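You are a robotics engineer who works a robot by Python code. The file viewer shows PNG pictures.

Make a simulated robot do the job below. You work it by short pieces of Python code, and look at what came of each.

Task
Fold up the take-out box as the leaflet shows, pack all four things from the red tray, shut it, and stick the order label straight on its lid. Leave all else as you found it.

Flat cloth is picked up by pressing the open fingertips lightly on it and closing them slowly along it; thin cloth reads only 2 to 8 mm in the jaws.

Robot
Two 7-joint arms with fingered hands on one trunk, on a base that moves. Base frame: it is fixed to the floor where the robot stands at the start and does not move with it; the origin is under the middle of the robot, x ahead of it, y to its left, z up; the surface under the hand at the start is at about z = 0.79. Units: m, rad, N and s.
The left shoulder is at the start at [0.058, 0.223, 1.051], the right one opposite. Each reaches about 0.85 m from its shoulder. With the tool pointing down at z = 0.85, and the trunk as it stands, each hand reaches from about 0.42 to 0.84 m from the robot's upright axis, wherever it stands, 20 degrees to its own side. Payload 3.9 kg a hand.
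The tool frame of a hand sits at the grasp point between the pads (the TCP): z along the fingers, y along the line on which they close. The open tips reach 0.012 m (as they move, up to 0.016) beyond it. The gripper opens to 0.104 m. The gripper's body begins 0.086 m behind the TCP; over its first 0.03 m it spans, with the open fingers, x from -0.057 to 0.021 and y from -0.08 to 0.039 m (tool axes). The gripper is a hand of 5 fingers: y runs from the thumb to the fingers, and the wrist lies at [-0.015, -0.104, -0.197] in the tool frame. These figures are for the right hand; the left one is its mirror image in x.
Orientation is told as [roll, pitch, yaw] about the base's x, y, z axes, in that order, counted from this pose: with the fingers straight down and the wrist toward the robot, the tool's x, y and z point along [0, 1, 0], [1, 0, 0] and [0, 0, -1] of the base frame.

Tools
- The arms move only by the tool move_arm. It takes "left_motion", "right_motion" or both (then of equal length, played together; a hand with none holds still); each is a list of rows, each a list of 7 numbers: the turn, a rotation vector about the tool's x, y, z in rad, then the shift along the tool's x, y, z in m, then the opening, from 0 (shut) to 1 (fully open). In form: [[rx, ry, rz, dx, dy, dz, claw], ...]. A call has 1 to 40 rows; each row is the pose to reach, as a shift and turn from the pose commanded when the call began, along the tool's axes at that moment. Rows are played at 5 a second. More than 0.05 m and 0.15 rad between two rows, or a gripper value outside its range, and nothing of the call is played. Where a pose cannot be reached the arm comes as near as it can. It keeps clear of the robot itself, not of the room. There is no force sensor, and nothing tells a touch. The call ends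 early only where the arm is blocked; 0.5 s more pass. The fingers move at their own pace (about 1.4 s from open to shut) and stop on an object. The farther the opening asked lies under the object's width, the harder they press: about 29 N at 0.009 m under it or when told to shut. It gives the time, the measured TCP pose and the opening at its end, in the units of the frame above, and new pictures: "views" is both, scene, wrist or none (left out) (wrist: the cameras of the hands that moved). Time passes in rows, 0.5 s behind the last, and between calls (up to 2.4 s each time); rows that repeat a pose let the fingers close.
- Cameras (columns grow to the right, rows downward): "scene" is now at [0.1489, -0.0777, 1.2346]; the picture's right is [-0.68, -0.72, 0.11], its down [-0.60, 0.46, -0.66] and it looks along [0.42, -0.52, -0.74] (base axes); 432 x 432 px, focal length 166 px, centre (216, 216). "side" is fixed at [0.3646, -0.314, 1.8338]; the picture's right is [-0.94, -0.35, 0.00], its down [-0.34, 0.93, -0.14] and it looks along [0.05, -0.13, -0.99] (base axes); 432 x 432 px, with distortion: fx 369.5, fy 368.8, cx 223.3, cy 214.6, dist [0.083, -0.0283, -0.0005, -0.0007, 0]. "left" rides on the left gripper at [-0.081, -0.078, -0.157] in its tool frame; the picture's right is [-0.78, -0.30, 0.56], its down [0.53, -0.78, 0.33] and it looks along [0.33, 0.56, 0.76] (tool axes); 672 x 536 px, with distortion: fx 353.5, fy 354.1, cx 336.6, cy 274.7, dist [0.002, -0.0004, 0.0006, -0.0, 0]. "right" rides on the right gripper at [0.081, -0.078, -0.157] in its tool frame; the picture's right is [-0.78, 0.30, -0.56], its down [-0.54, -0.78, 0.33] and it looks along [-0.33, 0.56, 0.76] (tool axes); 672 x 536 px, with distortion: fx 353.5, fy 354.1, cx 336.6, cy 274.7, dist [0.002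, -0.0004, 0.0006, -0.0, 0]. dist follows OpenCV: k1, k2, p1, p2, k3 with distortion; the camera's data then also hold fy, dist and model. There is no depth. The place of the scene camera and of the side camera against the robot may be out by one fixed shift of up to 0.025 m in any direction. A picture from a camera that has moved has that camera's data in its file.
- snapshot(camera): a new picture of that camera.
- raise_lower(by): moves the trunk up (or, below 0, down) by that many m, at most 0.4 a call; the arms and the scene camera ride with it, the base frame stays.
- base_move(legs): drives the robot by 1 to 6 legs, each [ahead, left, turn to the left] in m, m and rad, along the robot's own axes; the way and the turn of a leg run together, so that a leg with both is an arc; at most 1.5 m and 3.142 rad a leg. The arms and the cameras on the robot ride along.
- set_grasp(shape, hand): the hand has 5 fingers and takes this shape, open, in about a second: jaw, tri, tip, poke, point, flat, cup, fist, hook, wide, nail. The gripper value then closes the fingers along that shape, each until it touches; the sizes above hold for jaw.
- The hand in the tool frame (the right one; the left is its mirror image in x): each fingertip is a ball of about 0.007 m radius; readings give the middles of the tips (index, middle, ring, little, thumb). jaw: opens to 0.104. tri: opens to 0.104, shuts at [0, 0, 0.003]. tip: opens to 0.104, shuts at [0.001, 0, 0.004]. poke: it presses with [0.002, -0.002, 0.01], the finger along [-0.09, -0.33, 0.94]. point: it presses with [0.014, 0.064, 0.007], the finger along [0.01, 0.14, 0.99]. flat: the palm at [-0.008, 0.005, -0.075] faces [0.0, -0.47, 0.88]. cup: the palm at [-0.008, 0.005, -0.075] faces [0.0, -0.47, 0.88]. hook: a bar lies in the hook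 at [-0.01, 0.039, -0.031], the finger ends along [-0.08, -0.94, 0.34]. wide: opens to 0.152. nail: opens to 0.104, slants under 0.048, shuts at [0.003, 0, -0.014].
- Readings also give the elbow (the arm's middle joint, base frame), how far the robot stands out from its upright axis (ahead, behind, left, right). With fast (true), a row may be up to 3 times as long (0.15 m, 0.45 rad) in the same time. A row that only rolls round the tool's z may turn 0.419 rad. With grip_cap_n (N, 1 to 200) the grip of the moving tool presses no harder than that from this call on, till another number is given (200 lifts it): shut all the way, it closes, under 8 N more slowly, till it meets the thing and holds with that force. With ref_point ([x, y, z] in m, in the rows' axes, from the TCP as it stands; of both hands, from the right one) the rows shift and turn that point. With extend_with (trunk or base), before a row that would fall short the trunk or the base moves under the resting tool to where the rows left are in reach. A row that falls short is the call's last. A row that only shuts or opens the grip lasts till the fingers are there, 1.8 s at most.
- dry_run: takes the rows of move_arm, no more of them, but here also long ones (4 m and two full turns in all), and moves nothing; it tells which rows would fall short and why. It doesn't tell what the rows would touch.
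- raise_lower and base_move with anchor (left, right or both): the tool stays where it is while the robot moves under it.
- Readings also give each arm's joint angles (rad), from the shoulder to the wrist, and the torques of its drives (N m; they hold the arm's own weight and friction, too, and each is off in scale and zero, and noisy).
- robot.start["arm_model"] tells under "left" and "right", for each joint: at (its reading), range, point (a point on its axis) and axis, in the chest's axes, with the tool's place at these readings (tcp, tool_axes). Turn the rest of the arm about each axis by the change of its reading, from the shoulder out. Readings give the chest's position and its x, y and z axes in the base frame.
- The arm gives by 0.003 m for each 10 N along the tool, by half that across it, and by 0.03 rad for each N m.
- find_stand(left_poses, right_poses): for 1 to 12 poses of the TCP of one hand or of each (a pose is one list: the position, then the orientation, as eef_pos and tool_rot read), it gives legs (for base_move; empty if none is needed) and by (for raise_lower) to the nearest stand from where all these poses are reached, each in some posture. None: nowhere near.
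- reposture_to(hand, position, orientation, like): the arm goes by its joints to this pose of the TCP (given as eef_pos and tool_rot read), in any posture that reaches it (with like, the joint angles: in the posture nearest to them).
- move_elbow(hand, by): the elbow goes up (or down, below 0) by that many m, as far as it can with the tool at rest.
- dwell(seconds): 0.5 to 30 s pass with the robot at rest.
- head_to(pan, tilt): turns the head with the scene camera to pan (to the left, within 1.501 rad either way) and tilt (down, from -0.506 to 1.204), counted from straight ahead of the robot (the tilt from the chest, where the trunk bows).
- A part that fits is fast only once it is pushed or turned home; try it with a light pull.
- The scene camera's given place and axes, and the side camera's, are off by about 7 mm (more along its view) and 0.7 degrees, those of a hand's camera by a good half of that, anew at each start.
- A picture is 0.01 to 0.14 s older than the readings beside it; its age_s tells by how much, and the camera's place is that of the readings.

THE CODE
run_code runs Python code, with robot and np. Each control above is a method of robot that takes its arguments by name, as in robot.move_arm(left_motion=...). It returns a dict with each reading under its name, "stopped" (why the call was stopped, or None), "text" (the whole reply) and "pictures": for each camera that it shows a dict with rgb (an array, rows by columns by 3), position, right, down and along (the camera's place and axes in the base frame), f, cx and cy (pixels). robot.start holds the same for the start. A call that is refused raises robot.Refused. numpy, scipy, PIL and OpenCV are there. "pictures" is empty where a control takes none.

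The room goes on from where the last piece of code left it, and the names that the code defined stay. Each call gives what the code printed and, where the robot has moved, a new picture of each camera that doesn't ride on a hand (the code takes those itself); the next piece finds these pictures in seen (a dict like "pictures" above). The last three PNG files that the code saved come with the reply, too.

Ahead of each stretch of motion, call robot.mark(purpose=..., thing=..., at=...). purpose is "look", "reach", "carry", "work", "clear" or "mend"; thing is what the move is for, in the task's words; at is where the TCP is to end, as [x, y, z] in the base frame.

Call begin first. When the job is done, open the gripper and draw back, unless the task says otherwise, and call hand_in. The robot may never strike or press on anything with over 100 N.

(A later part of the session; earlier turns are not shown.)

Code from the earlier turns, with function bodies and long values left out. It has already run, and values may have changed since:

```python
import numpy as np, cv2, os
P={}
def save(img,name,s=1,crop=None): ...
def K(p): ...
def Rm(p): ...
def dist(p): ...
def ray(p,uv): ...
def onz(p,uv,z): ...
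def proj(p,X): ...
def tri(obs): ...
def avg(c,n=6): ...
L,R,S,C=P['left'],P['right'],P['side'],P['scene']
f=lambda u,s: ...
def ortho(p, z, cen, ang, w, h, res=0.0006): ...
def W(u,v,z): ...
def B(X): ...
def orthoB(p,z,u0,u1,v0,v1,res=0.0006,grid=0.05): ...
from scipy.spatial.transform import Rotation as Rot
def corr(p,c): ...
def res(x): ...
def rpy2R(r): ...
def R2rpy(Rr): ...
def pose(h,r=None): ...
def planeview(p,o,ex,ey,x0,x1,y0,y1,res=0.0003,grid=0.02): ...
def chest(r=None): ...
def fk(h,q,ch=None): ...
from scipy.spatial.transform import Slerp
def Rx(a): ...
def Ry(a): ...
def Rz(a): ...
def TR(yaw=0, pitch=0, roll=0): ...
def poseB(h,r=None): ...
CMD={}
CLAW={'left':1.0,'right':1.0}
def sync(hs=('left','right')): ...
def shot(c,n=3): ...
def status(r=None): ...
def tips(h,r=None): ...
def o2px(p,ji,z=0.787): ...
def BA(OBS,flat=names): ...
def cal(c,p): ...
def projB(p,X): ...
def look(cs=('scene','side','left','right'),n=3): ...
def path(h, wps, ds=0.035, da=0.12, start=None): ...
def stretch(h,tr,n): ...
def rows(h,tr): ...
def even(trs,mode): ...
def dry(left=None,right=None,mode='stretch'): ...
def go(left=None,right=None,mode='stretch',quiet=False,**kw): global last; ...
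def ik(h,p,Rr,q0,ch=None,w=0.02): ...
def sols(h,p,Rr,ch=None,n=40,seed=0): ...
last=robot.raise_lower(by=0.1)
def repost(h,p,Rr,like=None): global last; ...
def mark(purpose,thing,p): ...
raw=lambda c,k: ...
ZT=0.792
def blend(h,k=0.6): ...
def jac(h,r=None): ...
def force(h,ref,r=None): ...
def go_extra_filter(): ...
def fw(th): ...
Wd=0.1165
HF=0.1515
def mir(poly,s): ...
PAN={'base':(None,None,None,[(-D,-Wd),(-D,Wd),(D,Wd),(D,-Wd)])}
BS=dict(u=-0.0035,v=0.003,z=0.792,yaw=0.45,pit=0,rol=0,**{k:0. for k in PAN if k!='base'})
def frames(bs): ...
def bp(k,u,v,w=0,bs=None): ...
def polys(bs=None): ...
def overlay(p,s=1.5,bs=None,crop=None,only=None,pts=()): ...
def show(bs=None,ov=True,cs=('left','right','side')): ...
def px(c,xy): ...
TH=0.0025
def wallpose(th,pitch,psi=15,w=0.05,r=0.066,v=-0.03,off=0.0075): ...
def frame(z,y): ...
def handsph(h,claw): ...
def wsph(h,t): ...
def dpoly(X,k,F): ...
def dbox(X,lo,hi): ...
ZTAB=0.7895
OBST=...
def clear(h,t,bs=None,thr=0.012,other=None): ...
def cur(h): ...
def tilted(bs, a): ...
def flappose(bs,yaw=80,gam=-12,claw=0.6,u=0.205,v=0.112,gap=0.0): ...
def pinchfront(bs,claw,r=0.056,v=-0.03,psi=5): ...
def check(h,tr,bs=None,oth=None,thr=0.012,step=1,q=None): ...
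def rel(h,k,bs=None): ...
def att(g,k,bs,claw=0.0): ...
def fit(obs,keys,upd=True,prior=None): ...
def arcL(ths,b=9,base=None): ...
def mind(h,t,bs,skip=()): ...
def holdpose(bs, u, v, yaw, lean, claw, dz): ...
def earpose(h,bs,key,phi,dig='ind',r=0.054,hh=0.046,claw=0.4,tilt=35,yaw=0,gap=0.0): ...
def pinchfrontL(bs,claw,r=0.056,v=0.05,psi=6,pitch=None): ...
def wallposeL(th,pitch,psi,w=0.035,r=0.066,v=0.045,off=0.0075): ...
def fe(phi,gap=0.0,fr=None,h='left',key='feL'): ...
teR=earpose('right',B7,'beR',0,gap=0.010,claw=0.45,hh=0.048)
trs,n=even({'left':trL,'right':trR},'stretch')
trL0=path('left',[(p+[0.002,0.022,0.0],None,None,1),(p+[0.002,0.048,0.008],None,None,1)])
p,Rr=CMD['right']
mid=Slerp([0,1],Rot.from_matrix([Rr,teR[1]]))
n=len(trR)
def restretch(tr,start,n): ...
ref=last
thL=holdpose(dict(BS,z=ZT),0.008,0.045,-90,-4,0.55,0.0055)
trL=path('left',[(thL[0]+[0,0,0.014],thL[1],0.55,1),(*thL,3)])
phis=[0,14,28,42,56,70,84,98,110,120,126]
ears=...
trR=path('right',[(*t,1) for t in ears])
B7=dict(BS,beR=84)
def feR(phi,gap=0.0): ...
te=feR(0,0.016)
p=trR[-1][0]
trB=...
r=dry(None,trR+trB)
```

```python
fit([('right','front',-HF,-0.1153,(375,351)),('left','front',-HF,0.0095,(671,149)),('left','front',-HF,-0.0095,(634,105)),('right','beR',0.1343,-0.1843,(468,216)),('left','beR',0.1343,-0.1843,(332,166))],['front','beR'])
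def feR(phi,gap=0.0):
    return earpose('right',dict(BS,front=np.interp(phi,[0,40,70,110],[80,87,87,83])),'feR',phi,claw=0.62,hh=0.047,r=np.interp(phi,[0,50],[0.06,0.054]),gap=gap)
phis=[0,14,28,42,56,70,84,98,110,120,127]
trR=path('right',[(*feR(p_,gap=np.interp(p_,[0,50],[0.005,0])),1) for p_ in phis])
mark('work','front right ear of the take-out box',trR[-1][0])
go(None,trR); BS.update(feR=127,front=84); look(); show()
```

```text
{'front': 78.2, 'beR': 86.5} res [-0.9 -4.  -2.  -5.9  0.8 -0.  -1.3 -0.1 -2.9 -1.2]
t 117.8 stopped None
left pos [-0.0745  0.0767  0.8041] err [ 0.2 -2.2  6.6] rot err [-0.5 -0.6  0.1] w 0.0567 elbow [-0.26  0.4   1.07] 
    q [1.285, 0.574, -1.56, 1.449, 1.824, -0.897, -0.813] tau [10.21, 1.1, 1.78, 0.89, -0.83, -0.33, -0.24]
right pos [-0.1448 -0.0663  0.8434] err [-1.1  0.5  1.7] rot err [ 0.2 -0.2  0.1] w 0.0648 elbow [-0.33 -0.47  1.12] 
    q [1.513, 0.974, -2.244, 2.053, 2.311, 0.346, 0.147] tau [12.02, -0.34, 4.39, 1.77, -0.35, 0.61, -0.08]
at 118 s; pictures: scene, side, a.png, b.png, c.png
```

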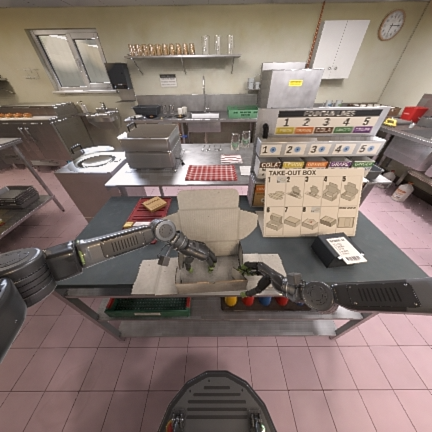

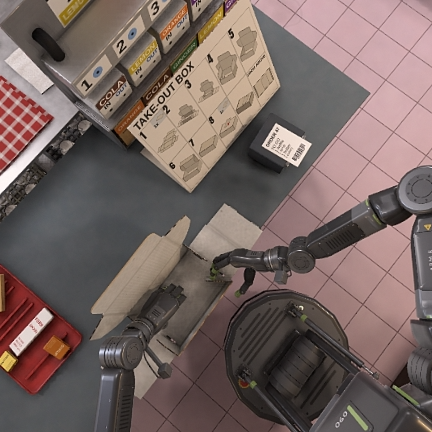

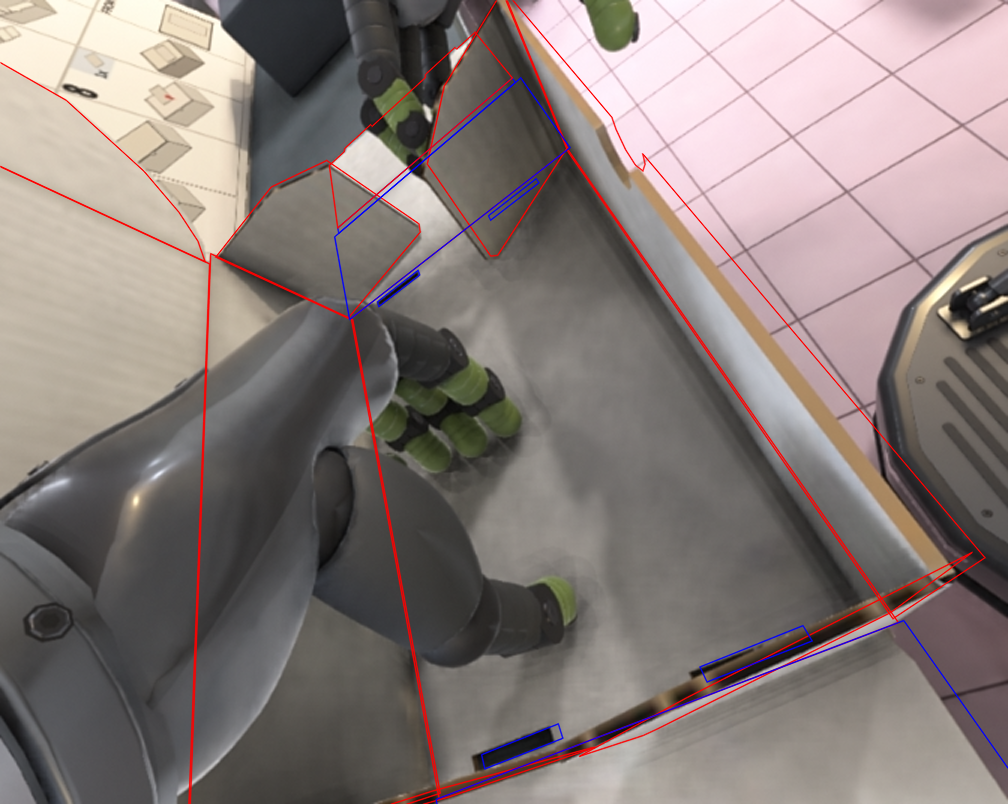

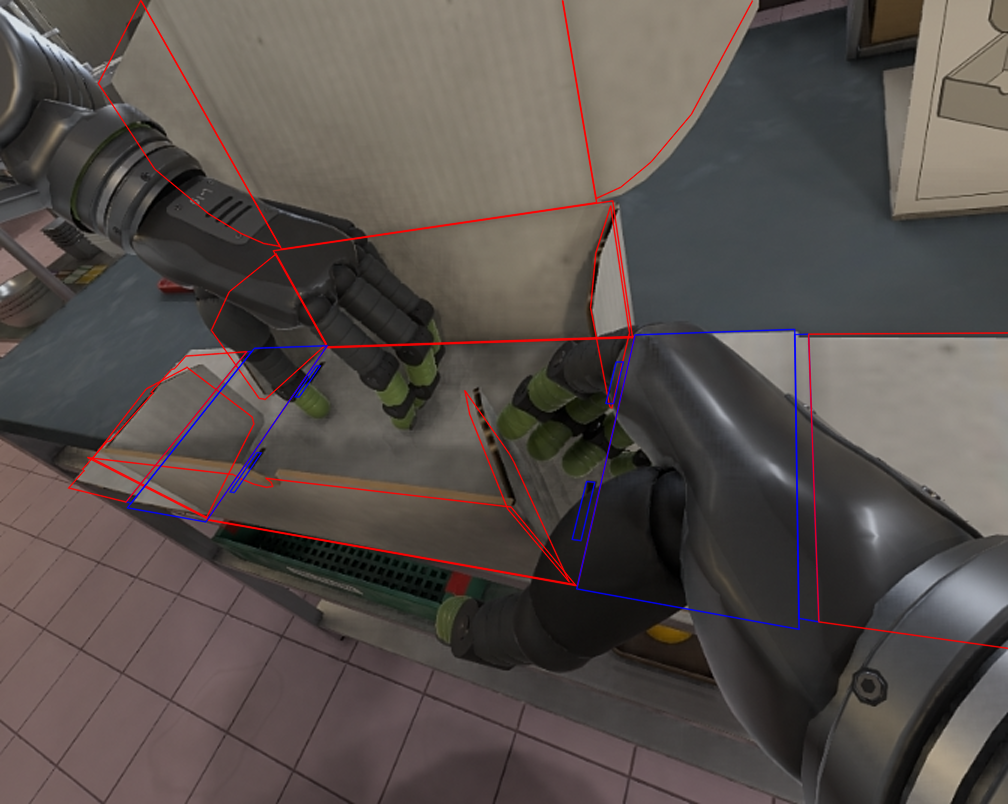

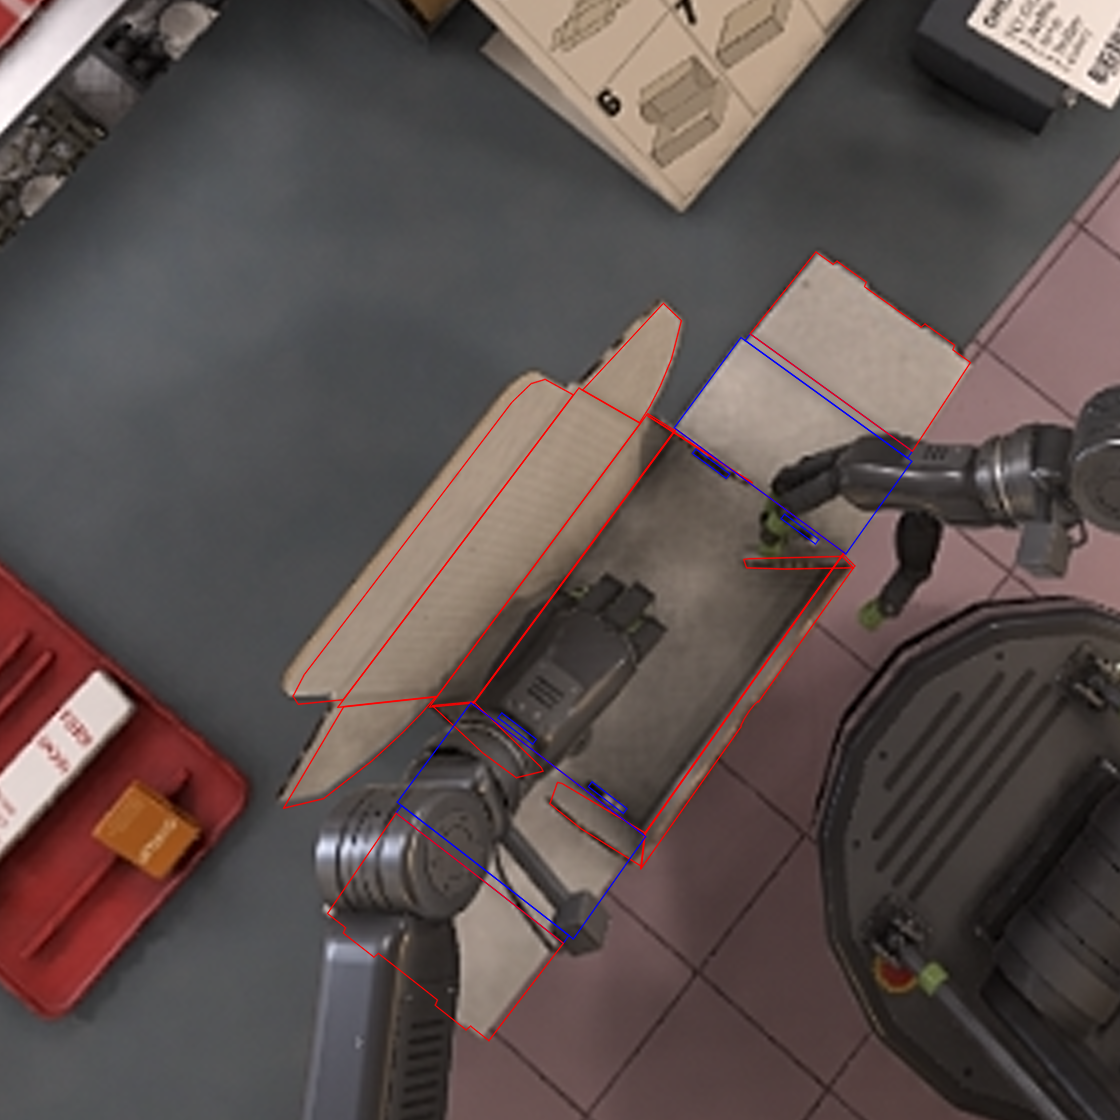

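```python
for c,pp in [('side',(975,345)),('side',(1075,225)),('side',(440,1022))]: print(np.round(B(onz(P[c],px(c,pp),ZTAB))[0],4))
print(np.round(B(onz(cal('right',R),f((300,520),1.5),ZTAB))[0],4),np.round(B(onz(cal('left',L),f((480,668),1.5),ZTAB))[0],4))
BS.update(feR=86,front=84,back=79,lid=1)
def sidest(n,th,beta,bs=None):
    b=dict(bs or BS); b['so'+n]=th; b['sp'+n]=beta/2; b['in'+n]=beta/2
    for e in ('fe','be'): b[e+n]=max(b[e+n],np.interp(th,[70,90],[0,90]))
    return b
def chainpt(n,b,uc,s_,off):
    sg=1 if n=='L' else -1; v=Wd+s_
    k='so'+n if v<=0.1965 else ('sp'+n if v<=0.2025 else 'in'+n)
    return bp(k,uc,sg*v,-TH-off,b)
def sidepose(h,th,beta,uc,s_,yaw,pitch,claw,off=0.0075):
    n='L' if h=='left' else 'R'; sg=1 if n=='L' else -1; b=sidest(n,th,beta)
    Rr=Rz(BS['yaw'])@TR(-sg*yaw,pitch)
    return (chainpt(n,b,uc,s_,off)-Rr@np.array([-sg*0.006,0.052*claw+0.007,0.0035]),Rr,claw),b
def rollpose(h,beta,uc=-0.03,rf=0.048,ht=0.036,th=90,squeeze=0.0):
    n='L' if h=='left' else 'R'; sg=1 if n=='L' else -1; b=sidest(n,th,beta)
    Fi=chainpt(n,b,uc,0.086+rf,0.007); Tb=chainpt(n,b,uc,ht,0.0075)
    y=Fi-Tb; d=np.linalg.norm(y); y/=d; x=Rz(BS['yaw'])@np.array([sg,0,0.]); Rr=np.array([x,y,np.cross(x,y)]).T
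    return ((Fi+Tb)/2-0.0033*Rr[:,2],Rr,float(np.clip((d-0.015-squeeze)/0.104,0,1))),b
K1=[(-10,0,-0.088,0.061,-8,75,0.4),(-10,0,-0.0645,0.061,-8,75,0.4)]
K2=[(0,0,-0.0645,0.061,-8,75,0.4),(12,0,-0.064,0.061,-8,75,0.4),(26,0,-0.060,0.061,-6,73,0.4),(42,0,-0.056,0.062,2,69,0.38),(56,0,-0.053,0.063,20,63,0.35),(68,0,-0.050,0.065,45,57,0.33),(78,0,-0.045,0.068,70,53,0.33),(85,0,-0.040,0.074,88,52,0.38)]
K3=[(87,10,-0.038,0.095,90,54,0.52),(89,24,-0.037,0.115,90,57,0.66),(90,40,-0.036,0.130,90,59,0.74)]
SP=[sidepose('right',*k) for k in K1+K2+K3]
RP=[rollpose('right',b_,ht=np.interp(b_,[55,180],[0.040,0.032])) for b_ in (55,70,85,100,115,130,145,160,172,180)]
check('right',[a for a,b in SP+RP],[b for a,b in SP+RP],oth=cur('left'),thr=0.008)
for a,b in RP: print(np.round(a[0],3),round(a[2],2),np.round(a[1][:,2],2))
```

```text
[-0.1245 -0.2612  0.7895]
[-0.125  -0.3756  0.7895]
[-0.1341  0.32    0.7895]
[-0.1057 -0.1771  0.7895] [-0.1231  0.3563  0.7895]
  0 [-0.167 -0.152  0.746]  soR:indT 8
  1 [-0.143 -0.151  0.746]  soR:midT -7,ind2 -6,indT -6,mid2 -4; spR:midT -3,mid2 0,ringT 1,ring2 6; inR:ringT -6,midT 3,mid2 5,ring2 5; table:indT 5,midT 6
  2 [-0.143 -0.153  0.757]  soR:ind2 -6,indT -6,mid2 -6,midT -6; spR:midT -4,mid2 -2,ringT 2,ring2 5; inR:ringT -2,midT 2,mid2 3,ring2 3; table:indT 5,midT 6
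  3 [-0.143 -0.154  0.769]  soR:mid2 -8,midT -8,ind2 -6,indT -6; spR:mid2 -4,midT -4,ring2 5,ringT 5; inR:mid2 1,midT 1,ring2 2,ringT 2; table:indT 6,midT 7
  4 [-0.14  -0.151  0.785]  soR:ind2 -6,indT -6,mid2 -3,midT -3; spR:mid2 -3,midT -3,ind2 7,indT 7; inR:mid2 -1,midT -1,ring2 4,ringT 4
  5 [-0.137 -0.146  0.803]  soR:ind2 -8,indT -8,mid2 2,ind1 3; spR:mid2 -3,ind2 -2,indT 2,midT 2; inR:mid2 -4,mid1 2,midT 3,ind2 4
  6 [-0.133 -0.141  0.818]  soR:ind2 -6,indT -6,ind1 3,mid2 8; spR:ind2 -8,indT -3,ind1 -1,mid2 6; inR:ind2 -6,ind1 -4,mid1 1,mid2 1
  7 [-0.126 -0.135  0.83 ]  soR:ind2 -2,indT -2; spR:ind2 -2,indT -2; inR:ind2 -1,ind1 0,indT 1
  8 [-0.114 -0.127  0.839]  soR:indT 0,ind2 1,mid2 6,midT 6; spR:ind2 0,indT 0,mid2 6,midT 6; inR:ind2 1,indT 1,mid2 6,midT 6
  9 [-0.104 -0.12   0.846]  feR:midT 5,indT 6; soR:indT 0,midT 1,ringT 4,ind2 6; spR:indT 1,midT 2,ind2 3,mid2 3; inR:ind2 2,indT 2,mid2 3,midT 3
  10 [-0.102 -0.12   0.862]  spR:midT 4,indT 5,ringT 8; inR:midT 0,indT 1,ringT 3,ind2 7
  11 [-0.101 -0.108  0.876]  inR:indT 0,midT 0,ringT 3
  12 [-0.102 -0.088  0.88 ]  inR:midT 0,indT 1,ringT 3
  13 [-0.103 -0.074  0.874]  feR:thT 3; soR:thT 1; inR:midT -1,indT 0,ringT 2
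  14 [-0.103 -0.069  0.868]  feR:thT 3; soR:thT 1; inR:midT -1,indT 0,ringT 2
  15 [-0.103 -0.066  0.862]  feR:thT 3; soR:thT 1; inR:midT -1,indT 0,ringT 2
  16 [-0.103 -0.065  0.855]  feR:thT 3; soR:thT 1; inR:indT -1,midT -1,ringT 2
  17 [-0.103 -0.065  0.849]  feR:thT 3; soR:thT 1; inR:indT -1,midT -1,ringT 1
  18 [-0.103 -0.067  0.842]  feR:thT 3; soR:thT 1; inR:indT -1,midT -1,ringT 1
  19 [-0.103 -0.07   0.836]  feR:thT 3; soR:thT 1; inR:indT -1,midT -1,ringT 0,litT 7
  20 [-0.103 -0.075  0.831]  feR:thT 3; soR:thT 1; inR:indT -1,midT -1,ringT 0,litT 5
  21 [-0.102 -0.079  0.829]  feR:thT 3; soR:thT 1; inR:indT -1,midT -1,ringT 0,litT 3
  22 [-0.102 -0.082  0.827]  beR:litT 7; feR:thT 3,indT 5,midT 5,ringT 6; soR:thT 1,indT 7,midT 7,ringT 7; inR:indT 0,midT 0,ringT 0,litT 2
  q end [ 1.94  0.44 -2.57  1.62 -0.11  0.5   1.45]
[-0.103 -0.074  0.874] 0.75 [-0.06  0.86 -0.5 ]
[-0.103 -0.069  0.868] 0.72 [-0.05  0.79 -0.61]
[-0.103 -0.066  0.862] 0.67 [-0.05  0.7  -0.71]
[-0.103 -0.065  0.855] 0.61 [-0.04  0.6  -0.8 ]
[-0.103 -0.065  0.849] 0.54 [-0.03  0.49 -0.87]
[-0.103 -0.067  0.842] 0.45 [-0.02  0.38 -0.93]
[-0.103 -0.07   0.836] 0.35 [-0.02  0.26 -0.97]
[-0.103 -0.075  0.831] 0.25 [-0.01  0.14 -0.99]
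[-0.102 -0.079  0.829] 0.16 [-0.    0.05 -1.  ]
[-0.102 -0.082  0.827] 0.09 [-0.  0. -1.]
at 118 s; pictures: none, as the robot has not moved
```

```python
UE=-0.124; OBST['table']=([UE,-0.78,0.74],[0.5,0.75,ZTAB])
def handR(h,az,tilt,roll):
    sg=1 if h=='left' else -1; a,t,r=np.radians([az,tilt,roll])
    z=np.array([np.cos(a)*np.cos(t),-sg*np.sin(a)*np.cos(t),-np.sin(t)]); y0=np.array([np.sin(a),sg*np.cos(a),0]); up=np.array([0,0,1.])-z*z[2]; up/=np.linalg.norm(up)
    return frame(z,y0*np.cos(r)+up*np.sin(r))
def sidepose(h,th,beta,uc,s_,az,tilt,roll,claw,off=0.0075):
    n='L' if h=='left' else 'R'; sg=1 if n=='L' else -1; b=sidest(n,th,beta)
    Rr=Rz(BS['yaw'])@handR(h,az,tilt,roll)
    return (chainpt(n,b,uc,s_,off)-Rr@np.array([-sg*0.006,0.052*claw+0.007,0.0035]),Rr,claw),b
K1=[(0,0,-0.092,0.058,58,-3,0,0.65,0.016),(0,0,-0.0665,0.058,58,-3,0,0.65,0.016)]
K2=[(0,0,-0.0665,0.058,58,-3,0,0.65),(12,0,-0.0665,0.059,58,-3,0,0.65),(25,0,-0.0665,0.06,58,-2,0,0.65),(40,0,-0.066,0.062,60,3,0,0.6),(54,0,-0.065,0.064,66,12,6,0.55),(66,0,-0.063,0.067,74,22,24,0.48),(75,0,-0.057,0.070,82,30,48,0.42),(81,0,-0.049,0.072,87,35,70,0.38),(85,0,-0.041,0.075,90,37,90,0.38)]
K3=[(87,10,-0.038,0.095,90,36,90,0.52),(89,24,-0.037,0.115,90,33,90,0.66),(90,40,-0.036,0.130,90,31,90,0.74)]
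SP=[sidepose('right',*k) for k in K1+K2+K3]
check('right',[a for a,b in SP],[b for a,b in SP],oth=cur('left'),thr=0.008)
p,Rr=CMD['right']; t0=SP[0][0]; mid=Slerp([0,1],Rot.from_matrix([Rr,t0[1]]))
trA=path('right',[(p+[0.0,-0.024,0],None,None,1),(p+[0,-0.052,0.002],None,None,1),(p+[-0.05,-0.078,0.0],mid(0.25).as_matrix(),0.65),(t0[0]+[-0.012,0,0.03],mid(0.8).as_matrix(),0.65),t0])
print('approach'); check('right',trA,thr=0.012)
trS=path('right',[(*a,1) for a,b in SP[1:]],start=trA[-1]); trRo=path('right',[(*a,1) for a,b in RP],start=trS[-1])
r=dry(None,trA+trS+trRo)
```

```text
1 [-0.172 -0.129  0.768]  table:indT 3,mid2 3,midT 3,ind2 4
  2 [-0.172 -0.129  0.776]  soR:ind2 1,indT 1; spR:ind2 1,indT 4,ind1 6; inR:ind2 2,ind1 4; table:indT 3,mid2 3,midT 3,ind2 4
  3 [-0.172 -0.13   0.789]  soR:indT 1,ind2 4; spR:ind2 6,indT 6; inR:ind2 6; table:mid2 3,midT 3,ring2 4,ringT 4
  4 [-0.172 -0.129  0.803]  soR:indT 0,ind2 6; table:mid2 3,midT 3,ringT 4,ring2 5
  5 [-0.17  -0.127  0.819]  soR:indT 1; table:ring2 5,ringT 5
  6 [-0.168 -0.125  0.829]  soR:indT 0; table:lit2 5,litT 5
  7 [-0.161 -0.127  0.834]  soR:indT 1,ind2 8; spR:indT 6,ind2 8
  8 [-0.143 -0.128  0.837]  soR:indT 1,ind2 5; spR:indT 3,ind2 5; inR:ind2 5,indT 5
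  9 [-0.123 -0.125  0.841]  soR:indT 0,ind2 4,midT 5,mid2 7; spR:indT 2,ind2 3,mid2 7,midT 7; inR:ind2 3,indT 3,mid2 8,midT 8
  10 [-0.105 -0.12   0.847]  feR:midT 5,indT 6; soR:indT 0,midT 0,ringT 3,ind2 6; spR:midT 1,indT 2,ind2 3,mid2 3; inR:indT 2,mid2 2,midT 2,ind2 3
  11 [-0.102 -0.12   0.862]  spR:midT 4,indT 5,ringT 8; inR:midT 0,indT 1,ringT 3,ind2 7
  12 [-0.101 -0.108  0.876]  inR:indT 0,midT 0,ringT 3
  13 [-0.102 -0.088  0.88 ]  inR:midT 0,indT 1,ringT 3
  q end [ 1.53  0.63 -2.43  1.24  0.71  1.39  0.63]
approach
  0 [-0.144 -0.091  0.842]  feR:indT -7,ind2 -4,midT -4,mid2 6
  4 [-0.198 -0.141  0.831]  soR:litT 11
  5 [-0.202 -0.138  0.82 ]  soR:ring2 11,ringT 11
  q end [ 0.66  0.89 -1.97  1.71  1.6   1.27  0.92]
44 rows: every row is in reach
right fingertips at the last pose, as now bent (base frame): [[0.375, -0.253, 0.823], [0.392, -0.257, 0.823], [0.407, -0.262, 0.827], [0.422, -0.263, 0.84], [0.36, -0.33, 0.824]]
at 118 s; pictures: scene, side
```

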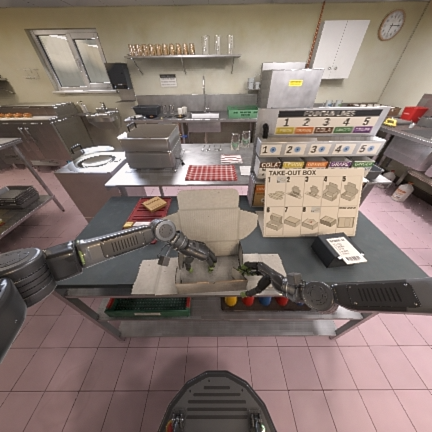

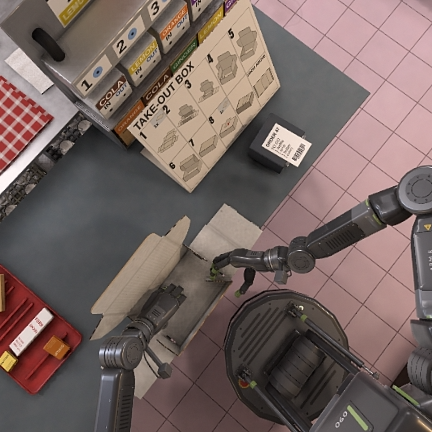

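```python
np.set_printoptions(suppress=True,linewidth=200)
status()
print(CMD,CLAW)
for nm,tr in (('A',trA),('S',trS),('Ro',trRo)):
    for i,t in enumerate(tr): print(nm,i,np.round(t[0],3),'z',np.round(t[1][:,2],2),'y',np.round(t[1][:,1],2),round(t[2],2))
print(PAN); print(OBST)
print([ (round(s[1]['soR']),round(s[1]['inR']*2)) for s in SP])
look(); show(BS)
```

```text
t 117.8 stopped None
left pos [-0.0745  0.0767  0.8041] err [ 0.2 -2.2  6.6] rot err [-0.5 -0.6  0.1] w 0.0567 elbow [-0.26  0.4   1.07] 
    q [1.285, 0.574, -1.56, 1.449, 1.824, -0.897, -0.813] tau [10.21, 1.1, 1.78, 0.89, -0.83, -0.33, -0.24]
right pos [-0.1448 -0.0663  0.8434] err [-1.1  0.5  1.7] rot err [ 0.2 -0.2  0.1] w 0.0648 elbow [-0.33 -0.47  1.12] 
    q [1.513, 0.974, -2.244, 2.053, 2.311, 0.346, 0.147] tau [12.02, -0.34, 4.39, 1.77, -0.35, 0.61, -0.08]
{'left': (array([-0.07469991,  0.07893126,  0.7975    ]), array([[ 0.99537087,  0.0662739 , -0.06960311],
       [ 0.06611246, -0.99780147, -0.00462303],
       [-0.06975647,  0.        , -0.99756405]])), 'right': (array([-0.1436779 , -0.06685822,  0.84169481]), array([[-0.03801315,  0.99780147, -0.0542884 ],
       [ 0.57231541,  0.0662739 ,  0.81735111],
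       [ 0.81915204,  0.        , -0.57357644]]))} {'left': 0.55, 'right': 0.62}
A 0 [-0.144 -0.091  0.842] z [-0.05  0.82 -0.57] y [1.   0.07 0.  ] 0.62
A 1 [-0.144 -0.119  0.844] z [-0.05  0.82 -0.57] y [1.   0.07 0.  ] 0.62
A 2 [-0.169 -0.132  0.843] z [ 0.01  0.86 -0.5 ] y [ 1.   -0.    0.02] 0.64
A 3 [-0.194 -0.145  0.842] z [ 0.08  0.9  -0.43] y [ 1.   -0.07  0.04] 0.65
A 4 [-0.198 -0.141  0.831] z [ 0.15  0.93 -0.35] y [ 0.99 -0.15  0.04] 0.65
A 5 [-0.202 -0.138  0.82 ] z [ 0.23  0.94 -0.26] y [ 0.97 -0.22  0.05] 0.65
A 6 [-0.205 -0.134  0.809] z [ 0.3   0.94 -0.17] y [ 0.95 -0.3   0.04] 0.65
A 7 [-0.209 -0.13   0.798] z [ 0.37  0.92 -0.08] y [ 0.93 -0.37  0.03] 0.65
A 8 [-0.203 -0.13   0.783] z [ 0.42  0.91 -0.01] y [ 0.91 -0.42  0.02] 0.65
A 9 [-0.197 -0.13   0.768] z [0.47 0.88 0.05] y [ 0.88 -0.47 -0.  ] 0.65
S 0 [-0.172 -0.129  0.768] z [0.47 0.88 0.05] y [ 0.88 -0.47 -0.  ] 0.65
S 1 [-0.172 -0.129  0.776] z [0.47 0.88 0.05] y [ 0.88 -0.47 -0.  ] 0.65
S 2 [-0.172 -0.13   0.789] z [0.47 0.88 0.05] y [ 0.88 -0.47 -0.  ] 0.65
S 3 [-0.172 -0.129  0.803] z [0.47 0.88 0.03] y [ 0.88 -0.47 -0.  ] 0.65
S 4 [-0.17  -0.127  0.819] z [ 0.44  0.9  -0.05] y [ 0.9  -0.44 -0.  ] 0.6
S 5 [-0.169 -0.126  0.824] z [ 0.39  0.91 -0.13] y [ 0.92 -0.39  0.05] 0.57
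S 6 [-0.168 -0.125  0.829] z [ 0.34  0.92 -0.21] y [ 0.94 -0.32  0.1 ] 0.55
S 7 [-0.166 -0.126  0.831] z [ 0.29  0.92 -0.26] y [ 0.95 -0.24  0.2 ] 0.53
S 8 [-0.163 -0.126  0.832] z [ 0.24  0.92 -0.32] y [ 0.94 -0.14  0.29] 0.5
S 9 [-0.161 -0.127  0.834] z [ 0.2   0.91 -0.37] y [ 0.93 -0.04  0.38] 0.48
S 10 [-0.156 -0.127  0.834] z [ 0.16  0.9  -0.4 ] y [0.89 0.05 0.46] 0.46
S 11 [-0.152 -0.128  0.835] z [ 0.12  0.89 -0.43] y [0.84 0.14 0.53] 0.45
S 12 [-0.147 -0.128  0.836] z [ 0.09  0.88 -0.47] y [0.77 0.23 0.59] 0.43
S 13 [-0.143 -0.128  0.837] z [ 0.06  0.86 -0.5 ] y [0.69 0.32 0.64] 0.42
S 14 [-0.138 -0.128  0.838] z [ 0.04  0.86 -0.52] y [0.62 0.39 0.69] 0.41
S 15 [-0.133 -0.127  0.839] z [ 0.02  0.85 -0.53] y [0.53 0.44 0.72] 0.4
S 16 [-0.128 -0.126  0.84 ] z [ 0.    0.83 -0.55] y [0.43 0.5  0.75] 0.39
S 17 [-0.123 -0.125  0.841] z [-0.01  0.82 -0.57] y [0.33 0.54 0.77] 0.38
S 18 [-0.117 -0.123  0.843] z [-0.03  0.81 -0.58] y [0.21 0.57 0.79] 0.38
S 19 [-0.111 -0.122  0.845] z [-0.04  0.81 -0.59] y [0.09 0.59 0.8 ] 0.38
S 20 [-0.105 -0.12   0.847] z [-0.05  0.8  -0.6 ] y [-0.04  0.6   0.8 ] 0.38
S 21 [-0.102 -0.12   0.862] z [-0.05  0.81 -0.59] y [-0.04  0.59  0.81] 0.52
S 22 [-0.101 -0.108  0.876] z [-0.06  0.84 -0.54] y [-0.04  0.54  0.84] 0.66
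S 23 [-0.102 -0.088  0.88 ] z [-0.06  0.86 -0.52] y [-0.03  0.51  0.86] 0.74
Ro 0 [-0.103 -0.074  0.874] z [-0.06  0.86 -0.5 ] y [-0.03  0.5   0.87] 0.75
Ro 1 [-0.103 -0.069  0.868] z [-0.05  0.79 -0.61] y [-0.04  0.61  0.79] 0.72
Ro 2 [-0.103 -0.066  0.862] z [-0.05  0.7  -0.71] y [-0.05  0.71  0.7 ] 0.67
Ro 3 [-0.103 -0.065  0.855] z [-0.04  0.6  -0.8 ] y [-0.05  0.8   0.6 ] 0.61
Ro 4 [-0.103 -0.065  0.849] z [-0.03  0.49 -0.87] y [-0.06  0.87  0.49] 0.54
Ro 5 [-0.103 -0.067  0.842] z [-0.02  0.38 -0.93] y [-0.06  0.92  0.38] 0.45
Ro 6 [-0.103 -0.07   0.836] z [-0.02  0.26 -0.97] y [-0.06  0.96  0.26] 0.35
Ro 7 [-0.103 -0.075  0.831] z [-0.01  0.14 -0.99] y [-0.07  0.99  0.14] 0.25
Ro 8 [-0.102 -0.079  0.829] z [-0.    0.05 -1.  ] y [-0.07  1.    0.05] 0.16
Ro 9 [-0.102 -0.082  0.827] z [ 0.  0. -1.] y [-0.07  1.    0.  ] 0.09
{'base': (None, None, None, [(-0.074, -0.1165), (-0.074, 0.1165), (0.074, 0.1165), (0.074, -0.1165)]), 'front': ('base', (-0.074, 0), (0, 1, 0), [(-0.074, -0.1153), (-0.1515, -0.1153), (-0.1515, -0.0095), (-0.148, -0.009), (-0.1435, -0.0055), (-0.1417, 0), (-0.1435, 0.0055), (-0.148, 0.009), (-0.1515, 0.0095), (-0.1515, 0.1153), (-0.074, 0.1153)]), 'back': ('base', (0.074, 0), (0, -1, 0), [(0.074, -0.1153), (0.1522, -0.1153), (0.1522, 0.1153), (0.074, 0.1153)]), 'lid': ('back', (0.1525, 0), (0, -1, 0), [(0.1525, -0.1074), (0.2955, -0.1074), (0.2955, 0.1074), (0.1525, 0.1074)]), 'tuck': ('lid', (0.296, 0), (0, -1, 0), [(0.296, -0.1025), (0.348, -0.1025), (0.361, -0.097), (0.367, -0.084), (0.367, 0.084), (0.361, 0.097), (0.348, 0.1025), (0.296, 0.1025)]), 'beL': ('back', (0, 0.1145), (1, 0, 0), [(0.0775, 0.1153), (0.0775, 0.181), (0.081, 0.1843), (0.1343, 0.1843), (0.1468, 0.16), (0.15, 0.1153)]), 'feL': ('front', (0, 0.1145), (1, 0, 0), [(-0.0775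, 0.1153), (-0.0775, 0.181), (-0.081, 0.1843), (-0.1343, 0.1843), (-0.1468, 0.16), (-0.15, 0.1153)]), 'soL': ('base', (0, 0.1165), (1, 0, 0), [(-0.0753, 0.1165), (-0.0753, 0.1965), (0.0753, 0.1965), (0.0753, 0.1165)]), 'spL': ('soL', (0, 0.1965), (1, 0, 0), [(-0.0715, 0.1965), (-0.0715, 0.2025), (0.0715, 0.2025), (0.0715, 0.1965)]), 'inL': ('spL', (0, 0.2025), (1, 0, 0), [(-0.0715, 0.2025), (-0.0684, 0.2785), (-0.053, 0.2785), (-0.052, 0.282), (-0.026, 0.282), (-0.025, 0.2785), (0.025, 0.2785), (0.026, 0.282), (0.052, 0.282), (0.053, 0.2785), (0.0684, 0.2785), (0.0715, 0.2025)]), 'flL': ('lid', (0, 0.1065), (1, 0, 0), [(0.1545, 0.1074), (0.158, 0.12), (0.167, 0.135), (0.183, 0.153), (0.2157, 0.1755), (0.265, 0.1755), (0.288, 0.1074)]), 'beR': ('back', (0, -0.1145), (-1, 0, 0), [(0.0775, -0.1153), (0.0775, -0.181), (0.081, -0.1843), (0.1343, -0.1843), (0.1468, -0.16), (0.15, -0.1153)]), 'feR': ('front', (0, -0.1145), (-1, 0, 0), [(-0.0775, -0.1153), (-0.0775, -0.181), (-0.081, -0.1843), (-0.1343, -0.1843), (-0.1468, -0.16), (-0.15, -0.1153)]), 'soR': ('base', (0, -0.1165), (-1, 0, 0), [(-0.0753, -0.1165), (-0.0753, -0.1965), (0.0753, -0.1965), (0.0753, -0.1165)]), 'spR': ('soR', (0, -0.1965), (-1, 0, 0), [(-0.0715, -0.1965), (-0.0715, -0.2025), (0.0715, -0.2025), (0.0715, -0.1965)]), 'inR': ('spR', (0, -0.2025), (-1, 0, 0), [(-0.0715, -0.2025), (-0.0684, -0.2785), (-0.053, -0.2785), (-0.052, -0.282), (-0.026, -0.282), (-0.025, -0.2785), (0.025, -0.2785), (0.026, -0.282), (0.052, -0.282), (0.053, -0.2785), (0.0684, -0.2785), (0.0715, -0.2025)]), 'flR': ('lid', (0, -0.1065), (-1, 0, 0), [(0.1545, -0.1074), (0.158, -0.12), (0.167, -0.135), (0.183, -0.153), (0.2157, -0.1755), (0.265, -0.1755), (0.288, -0.1074)])}
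{'table': ([-0.124, -0.78, 0.74], [0.5, 0.75, 0.7895]), 'tray': ([0.062, 0.278, 0.79], [0.48, 0.52, 0.83]), 'printer': ([-0.085, -0.53, 0.79], [0.07, -0.4, 0.868]), 'rack': ([0.33, -0.7, 0.79], [0.6, -0.18, 1.35])}
[(0, 0), (0, 0), (0, 0), (12, 0), (25, 0), (40, 0), (54, 0), (66, 0), (75, 0), (81, 0), (85, 0), (87, 10), (89, 24), (90, 40)]
at 118 s; pictures: a.png, b.png, c.png
```

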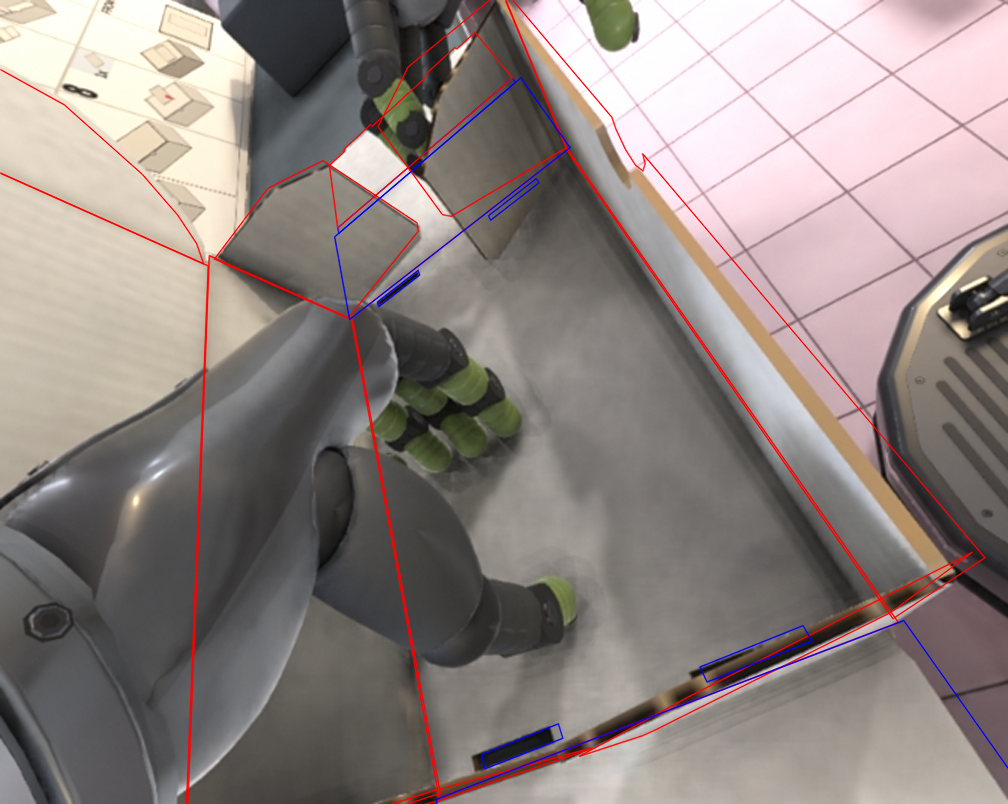

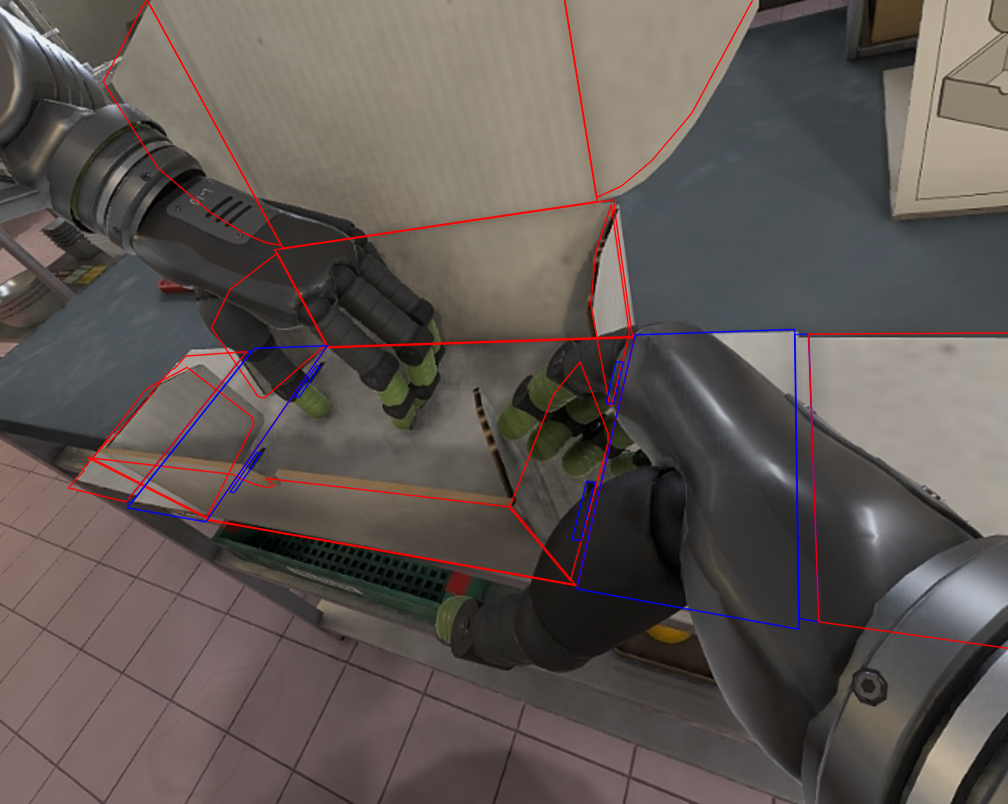

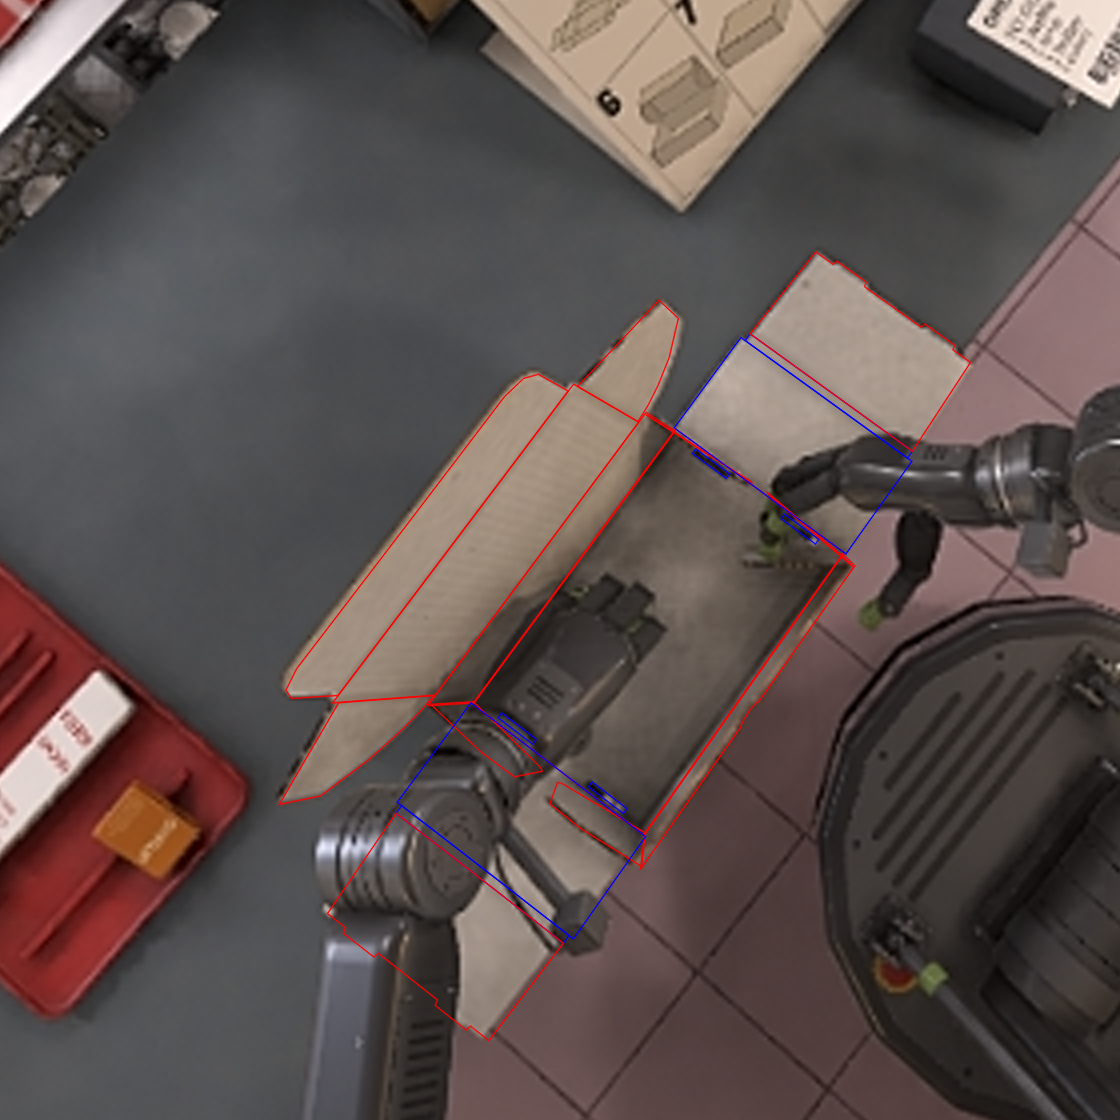

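```python
mark('reach','take-out box right side wall',trA[-1][0])
go(right=trA)
print(np.round(tips('right'),4))
look(); show(BS)
```

```text
t 120.3 stopped None
left pos [-0.0746  0.0768  0.8042] err [ 0.1 -2.1  6.7] rot err [-0.4 -0.7  0.2] w 0.0565 elbow [-0.26  0.4   1.07] 
    q [1.285, 0.574, -1.56, 1.449, 1.824, -0.895, -0.815] tau [10.04, 0.74, 1.9, 1.01, -0.69, -0.48, -0.22]
right pos [-0.1982 -0.1291  0.7676] err [-0.8  1.2 -0.2] rot err [-0.   0.   0.2] w 0.0679 elbow [-0.42 -0.45  0.97] 
    q [0.588, 0.909, -1.861, 1.717, 1.553, 1.213, 0.916] tau [7.39, 8.93, 2.42, 2.66, -0.66, 1.19, -0.07]
[[-0.1612 -0.1447  0.774 ]
 [-0.1599 -0.1439  0.7563]
 [-0.1614 -0.1465  0.741 ]
 [-0.165  -0.1583  0.7246]
 [-0.2342 -0.1065  0.7685]]
at 120 s; pictures: scene, side, a.png, b.png, c.png
```

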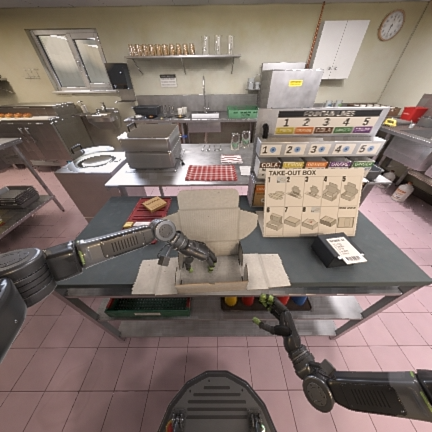

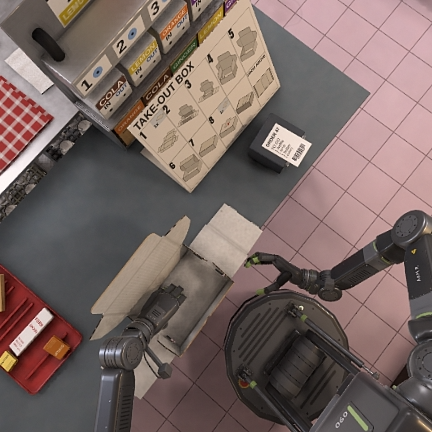

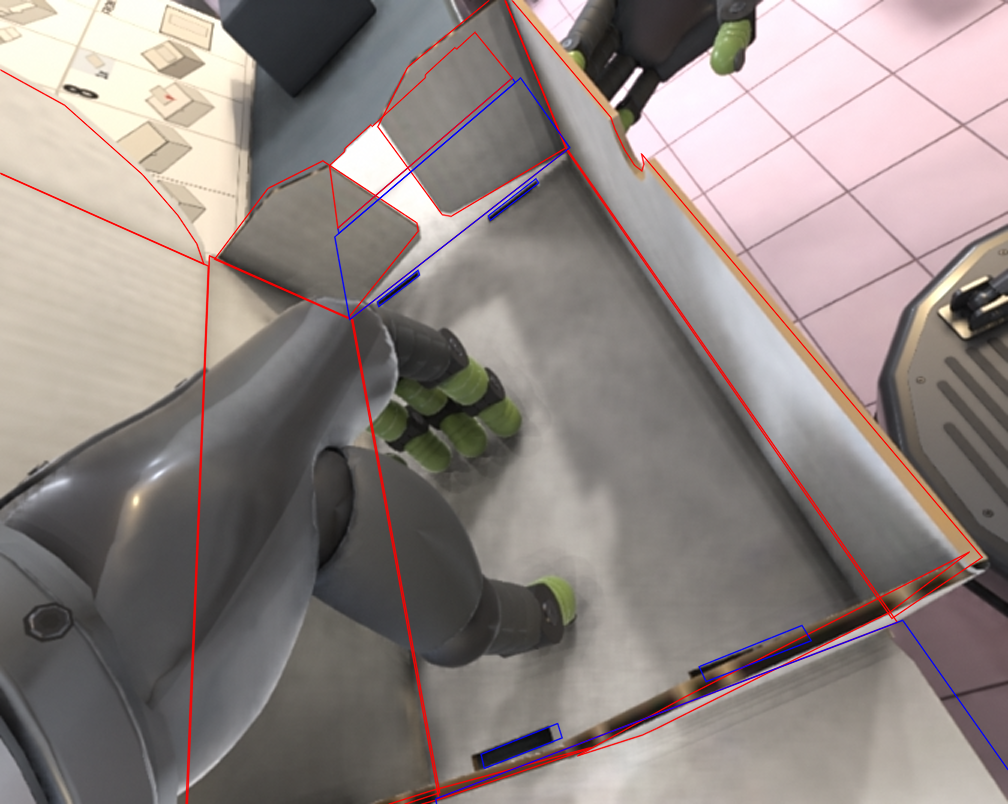

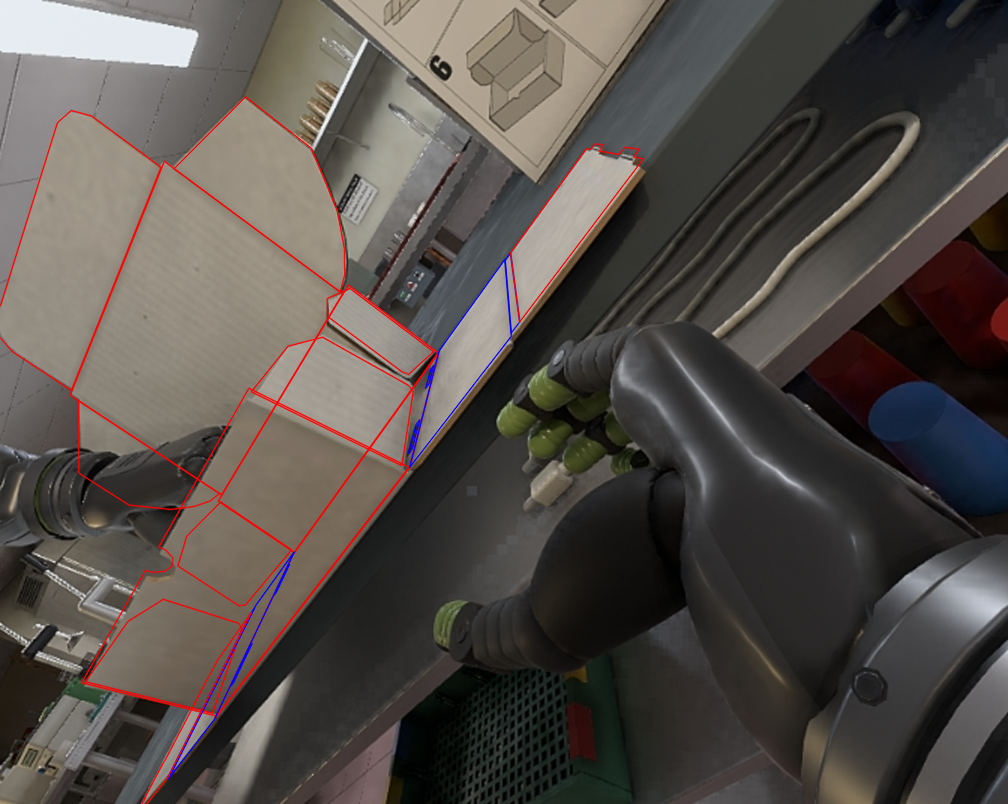

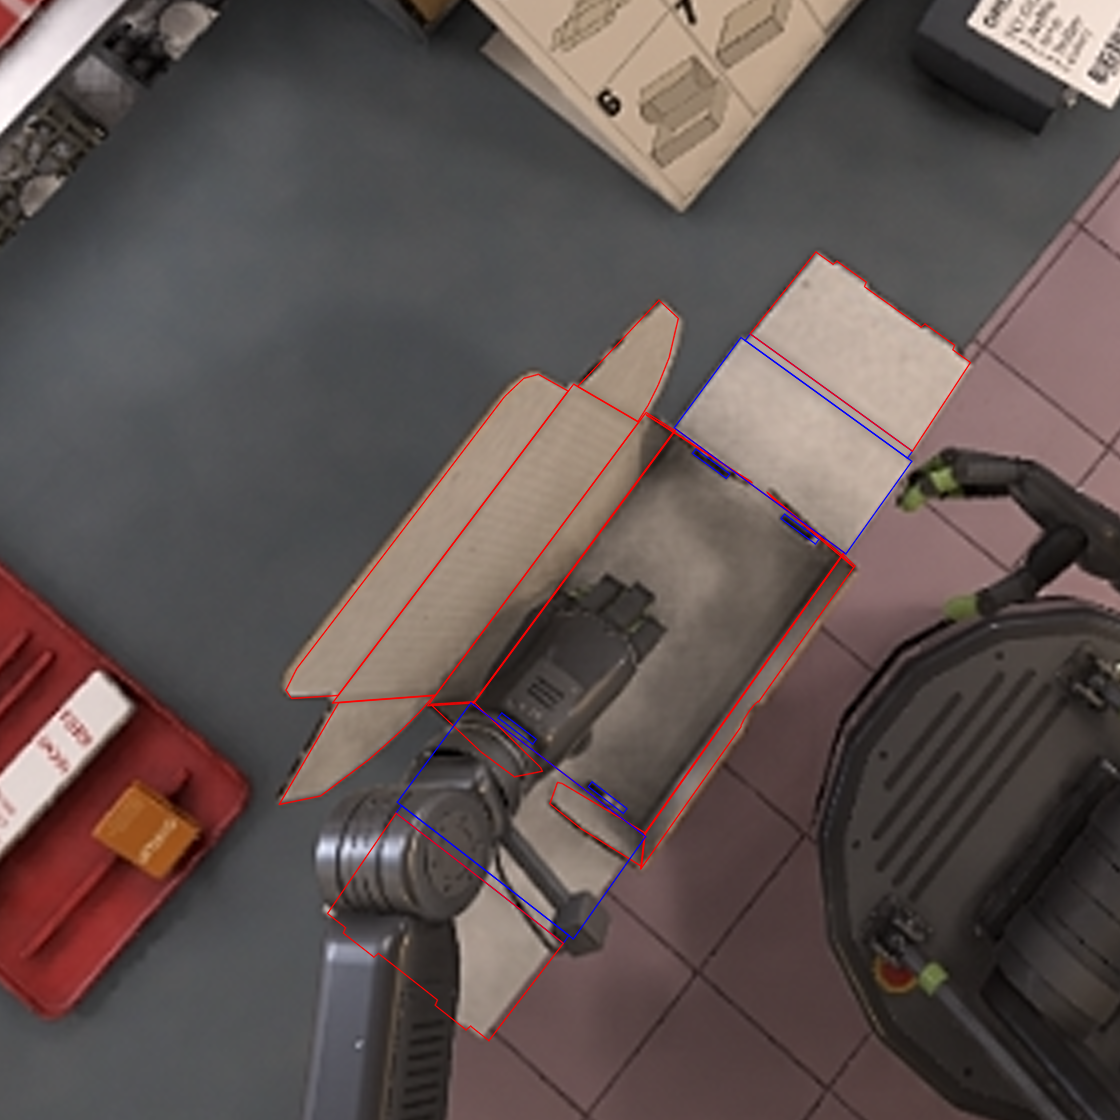

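```python
ref=last
mark('work','take-out box right side wall',trS[4][0])
go(right=trS[:5])
print(np.round(tips('right'),4), force('right',ref))
look(); b=sidest('R',40,0); show(b)
```

```text
t 121.9 stopped None
left pos [-0.0748  0.0766  0.8041] err [-0.1 -2.3  6.6] rot err [-0.4 -0.6  0. ] w 0.0568 elbow [-0.26  0.4   1.07] 
    q [1.286, 0.576, -1.559, 1.45, 1.824, -0.897, -0.813] tau [10.47, 1.17, 1.97, 1.1, -0.71, -0.34, -0.21]
right pos [-0.1707 -0.1263  0.818 ] err [-0.5  0.8 -0.8] rot err [ 0.1  0.3 -0. ] w 0.0518 elbow [-0.42 -0.48  1.01] 
    q [0.717, 1.044, -1.826, 1.946, 1.703, 1.004, 0.744] tau [8.27, 8.15, 3.83, 2.98, -1.22, 1.62, -0.03]
[[-0.138  -0.1383  0.8224]
 [-0.1373 -0.1393  0.8064]
 [-0.1358 -0.1443  0.7905]
 [-0.1405 -0.1576  0.7766]
 [-0.1953 -0.1106  0.8185]] [0.9 0.9 2.9]
at 122 s; pictures: scene, side, a.png, b.png, c.png
```

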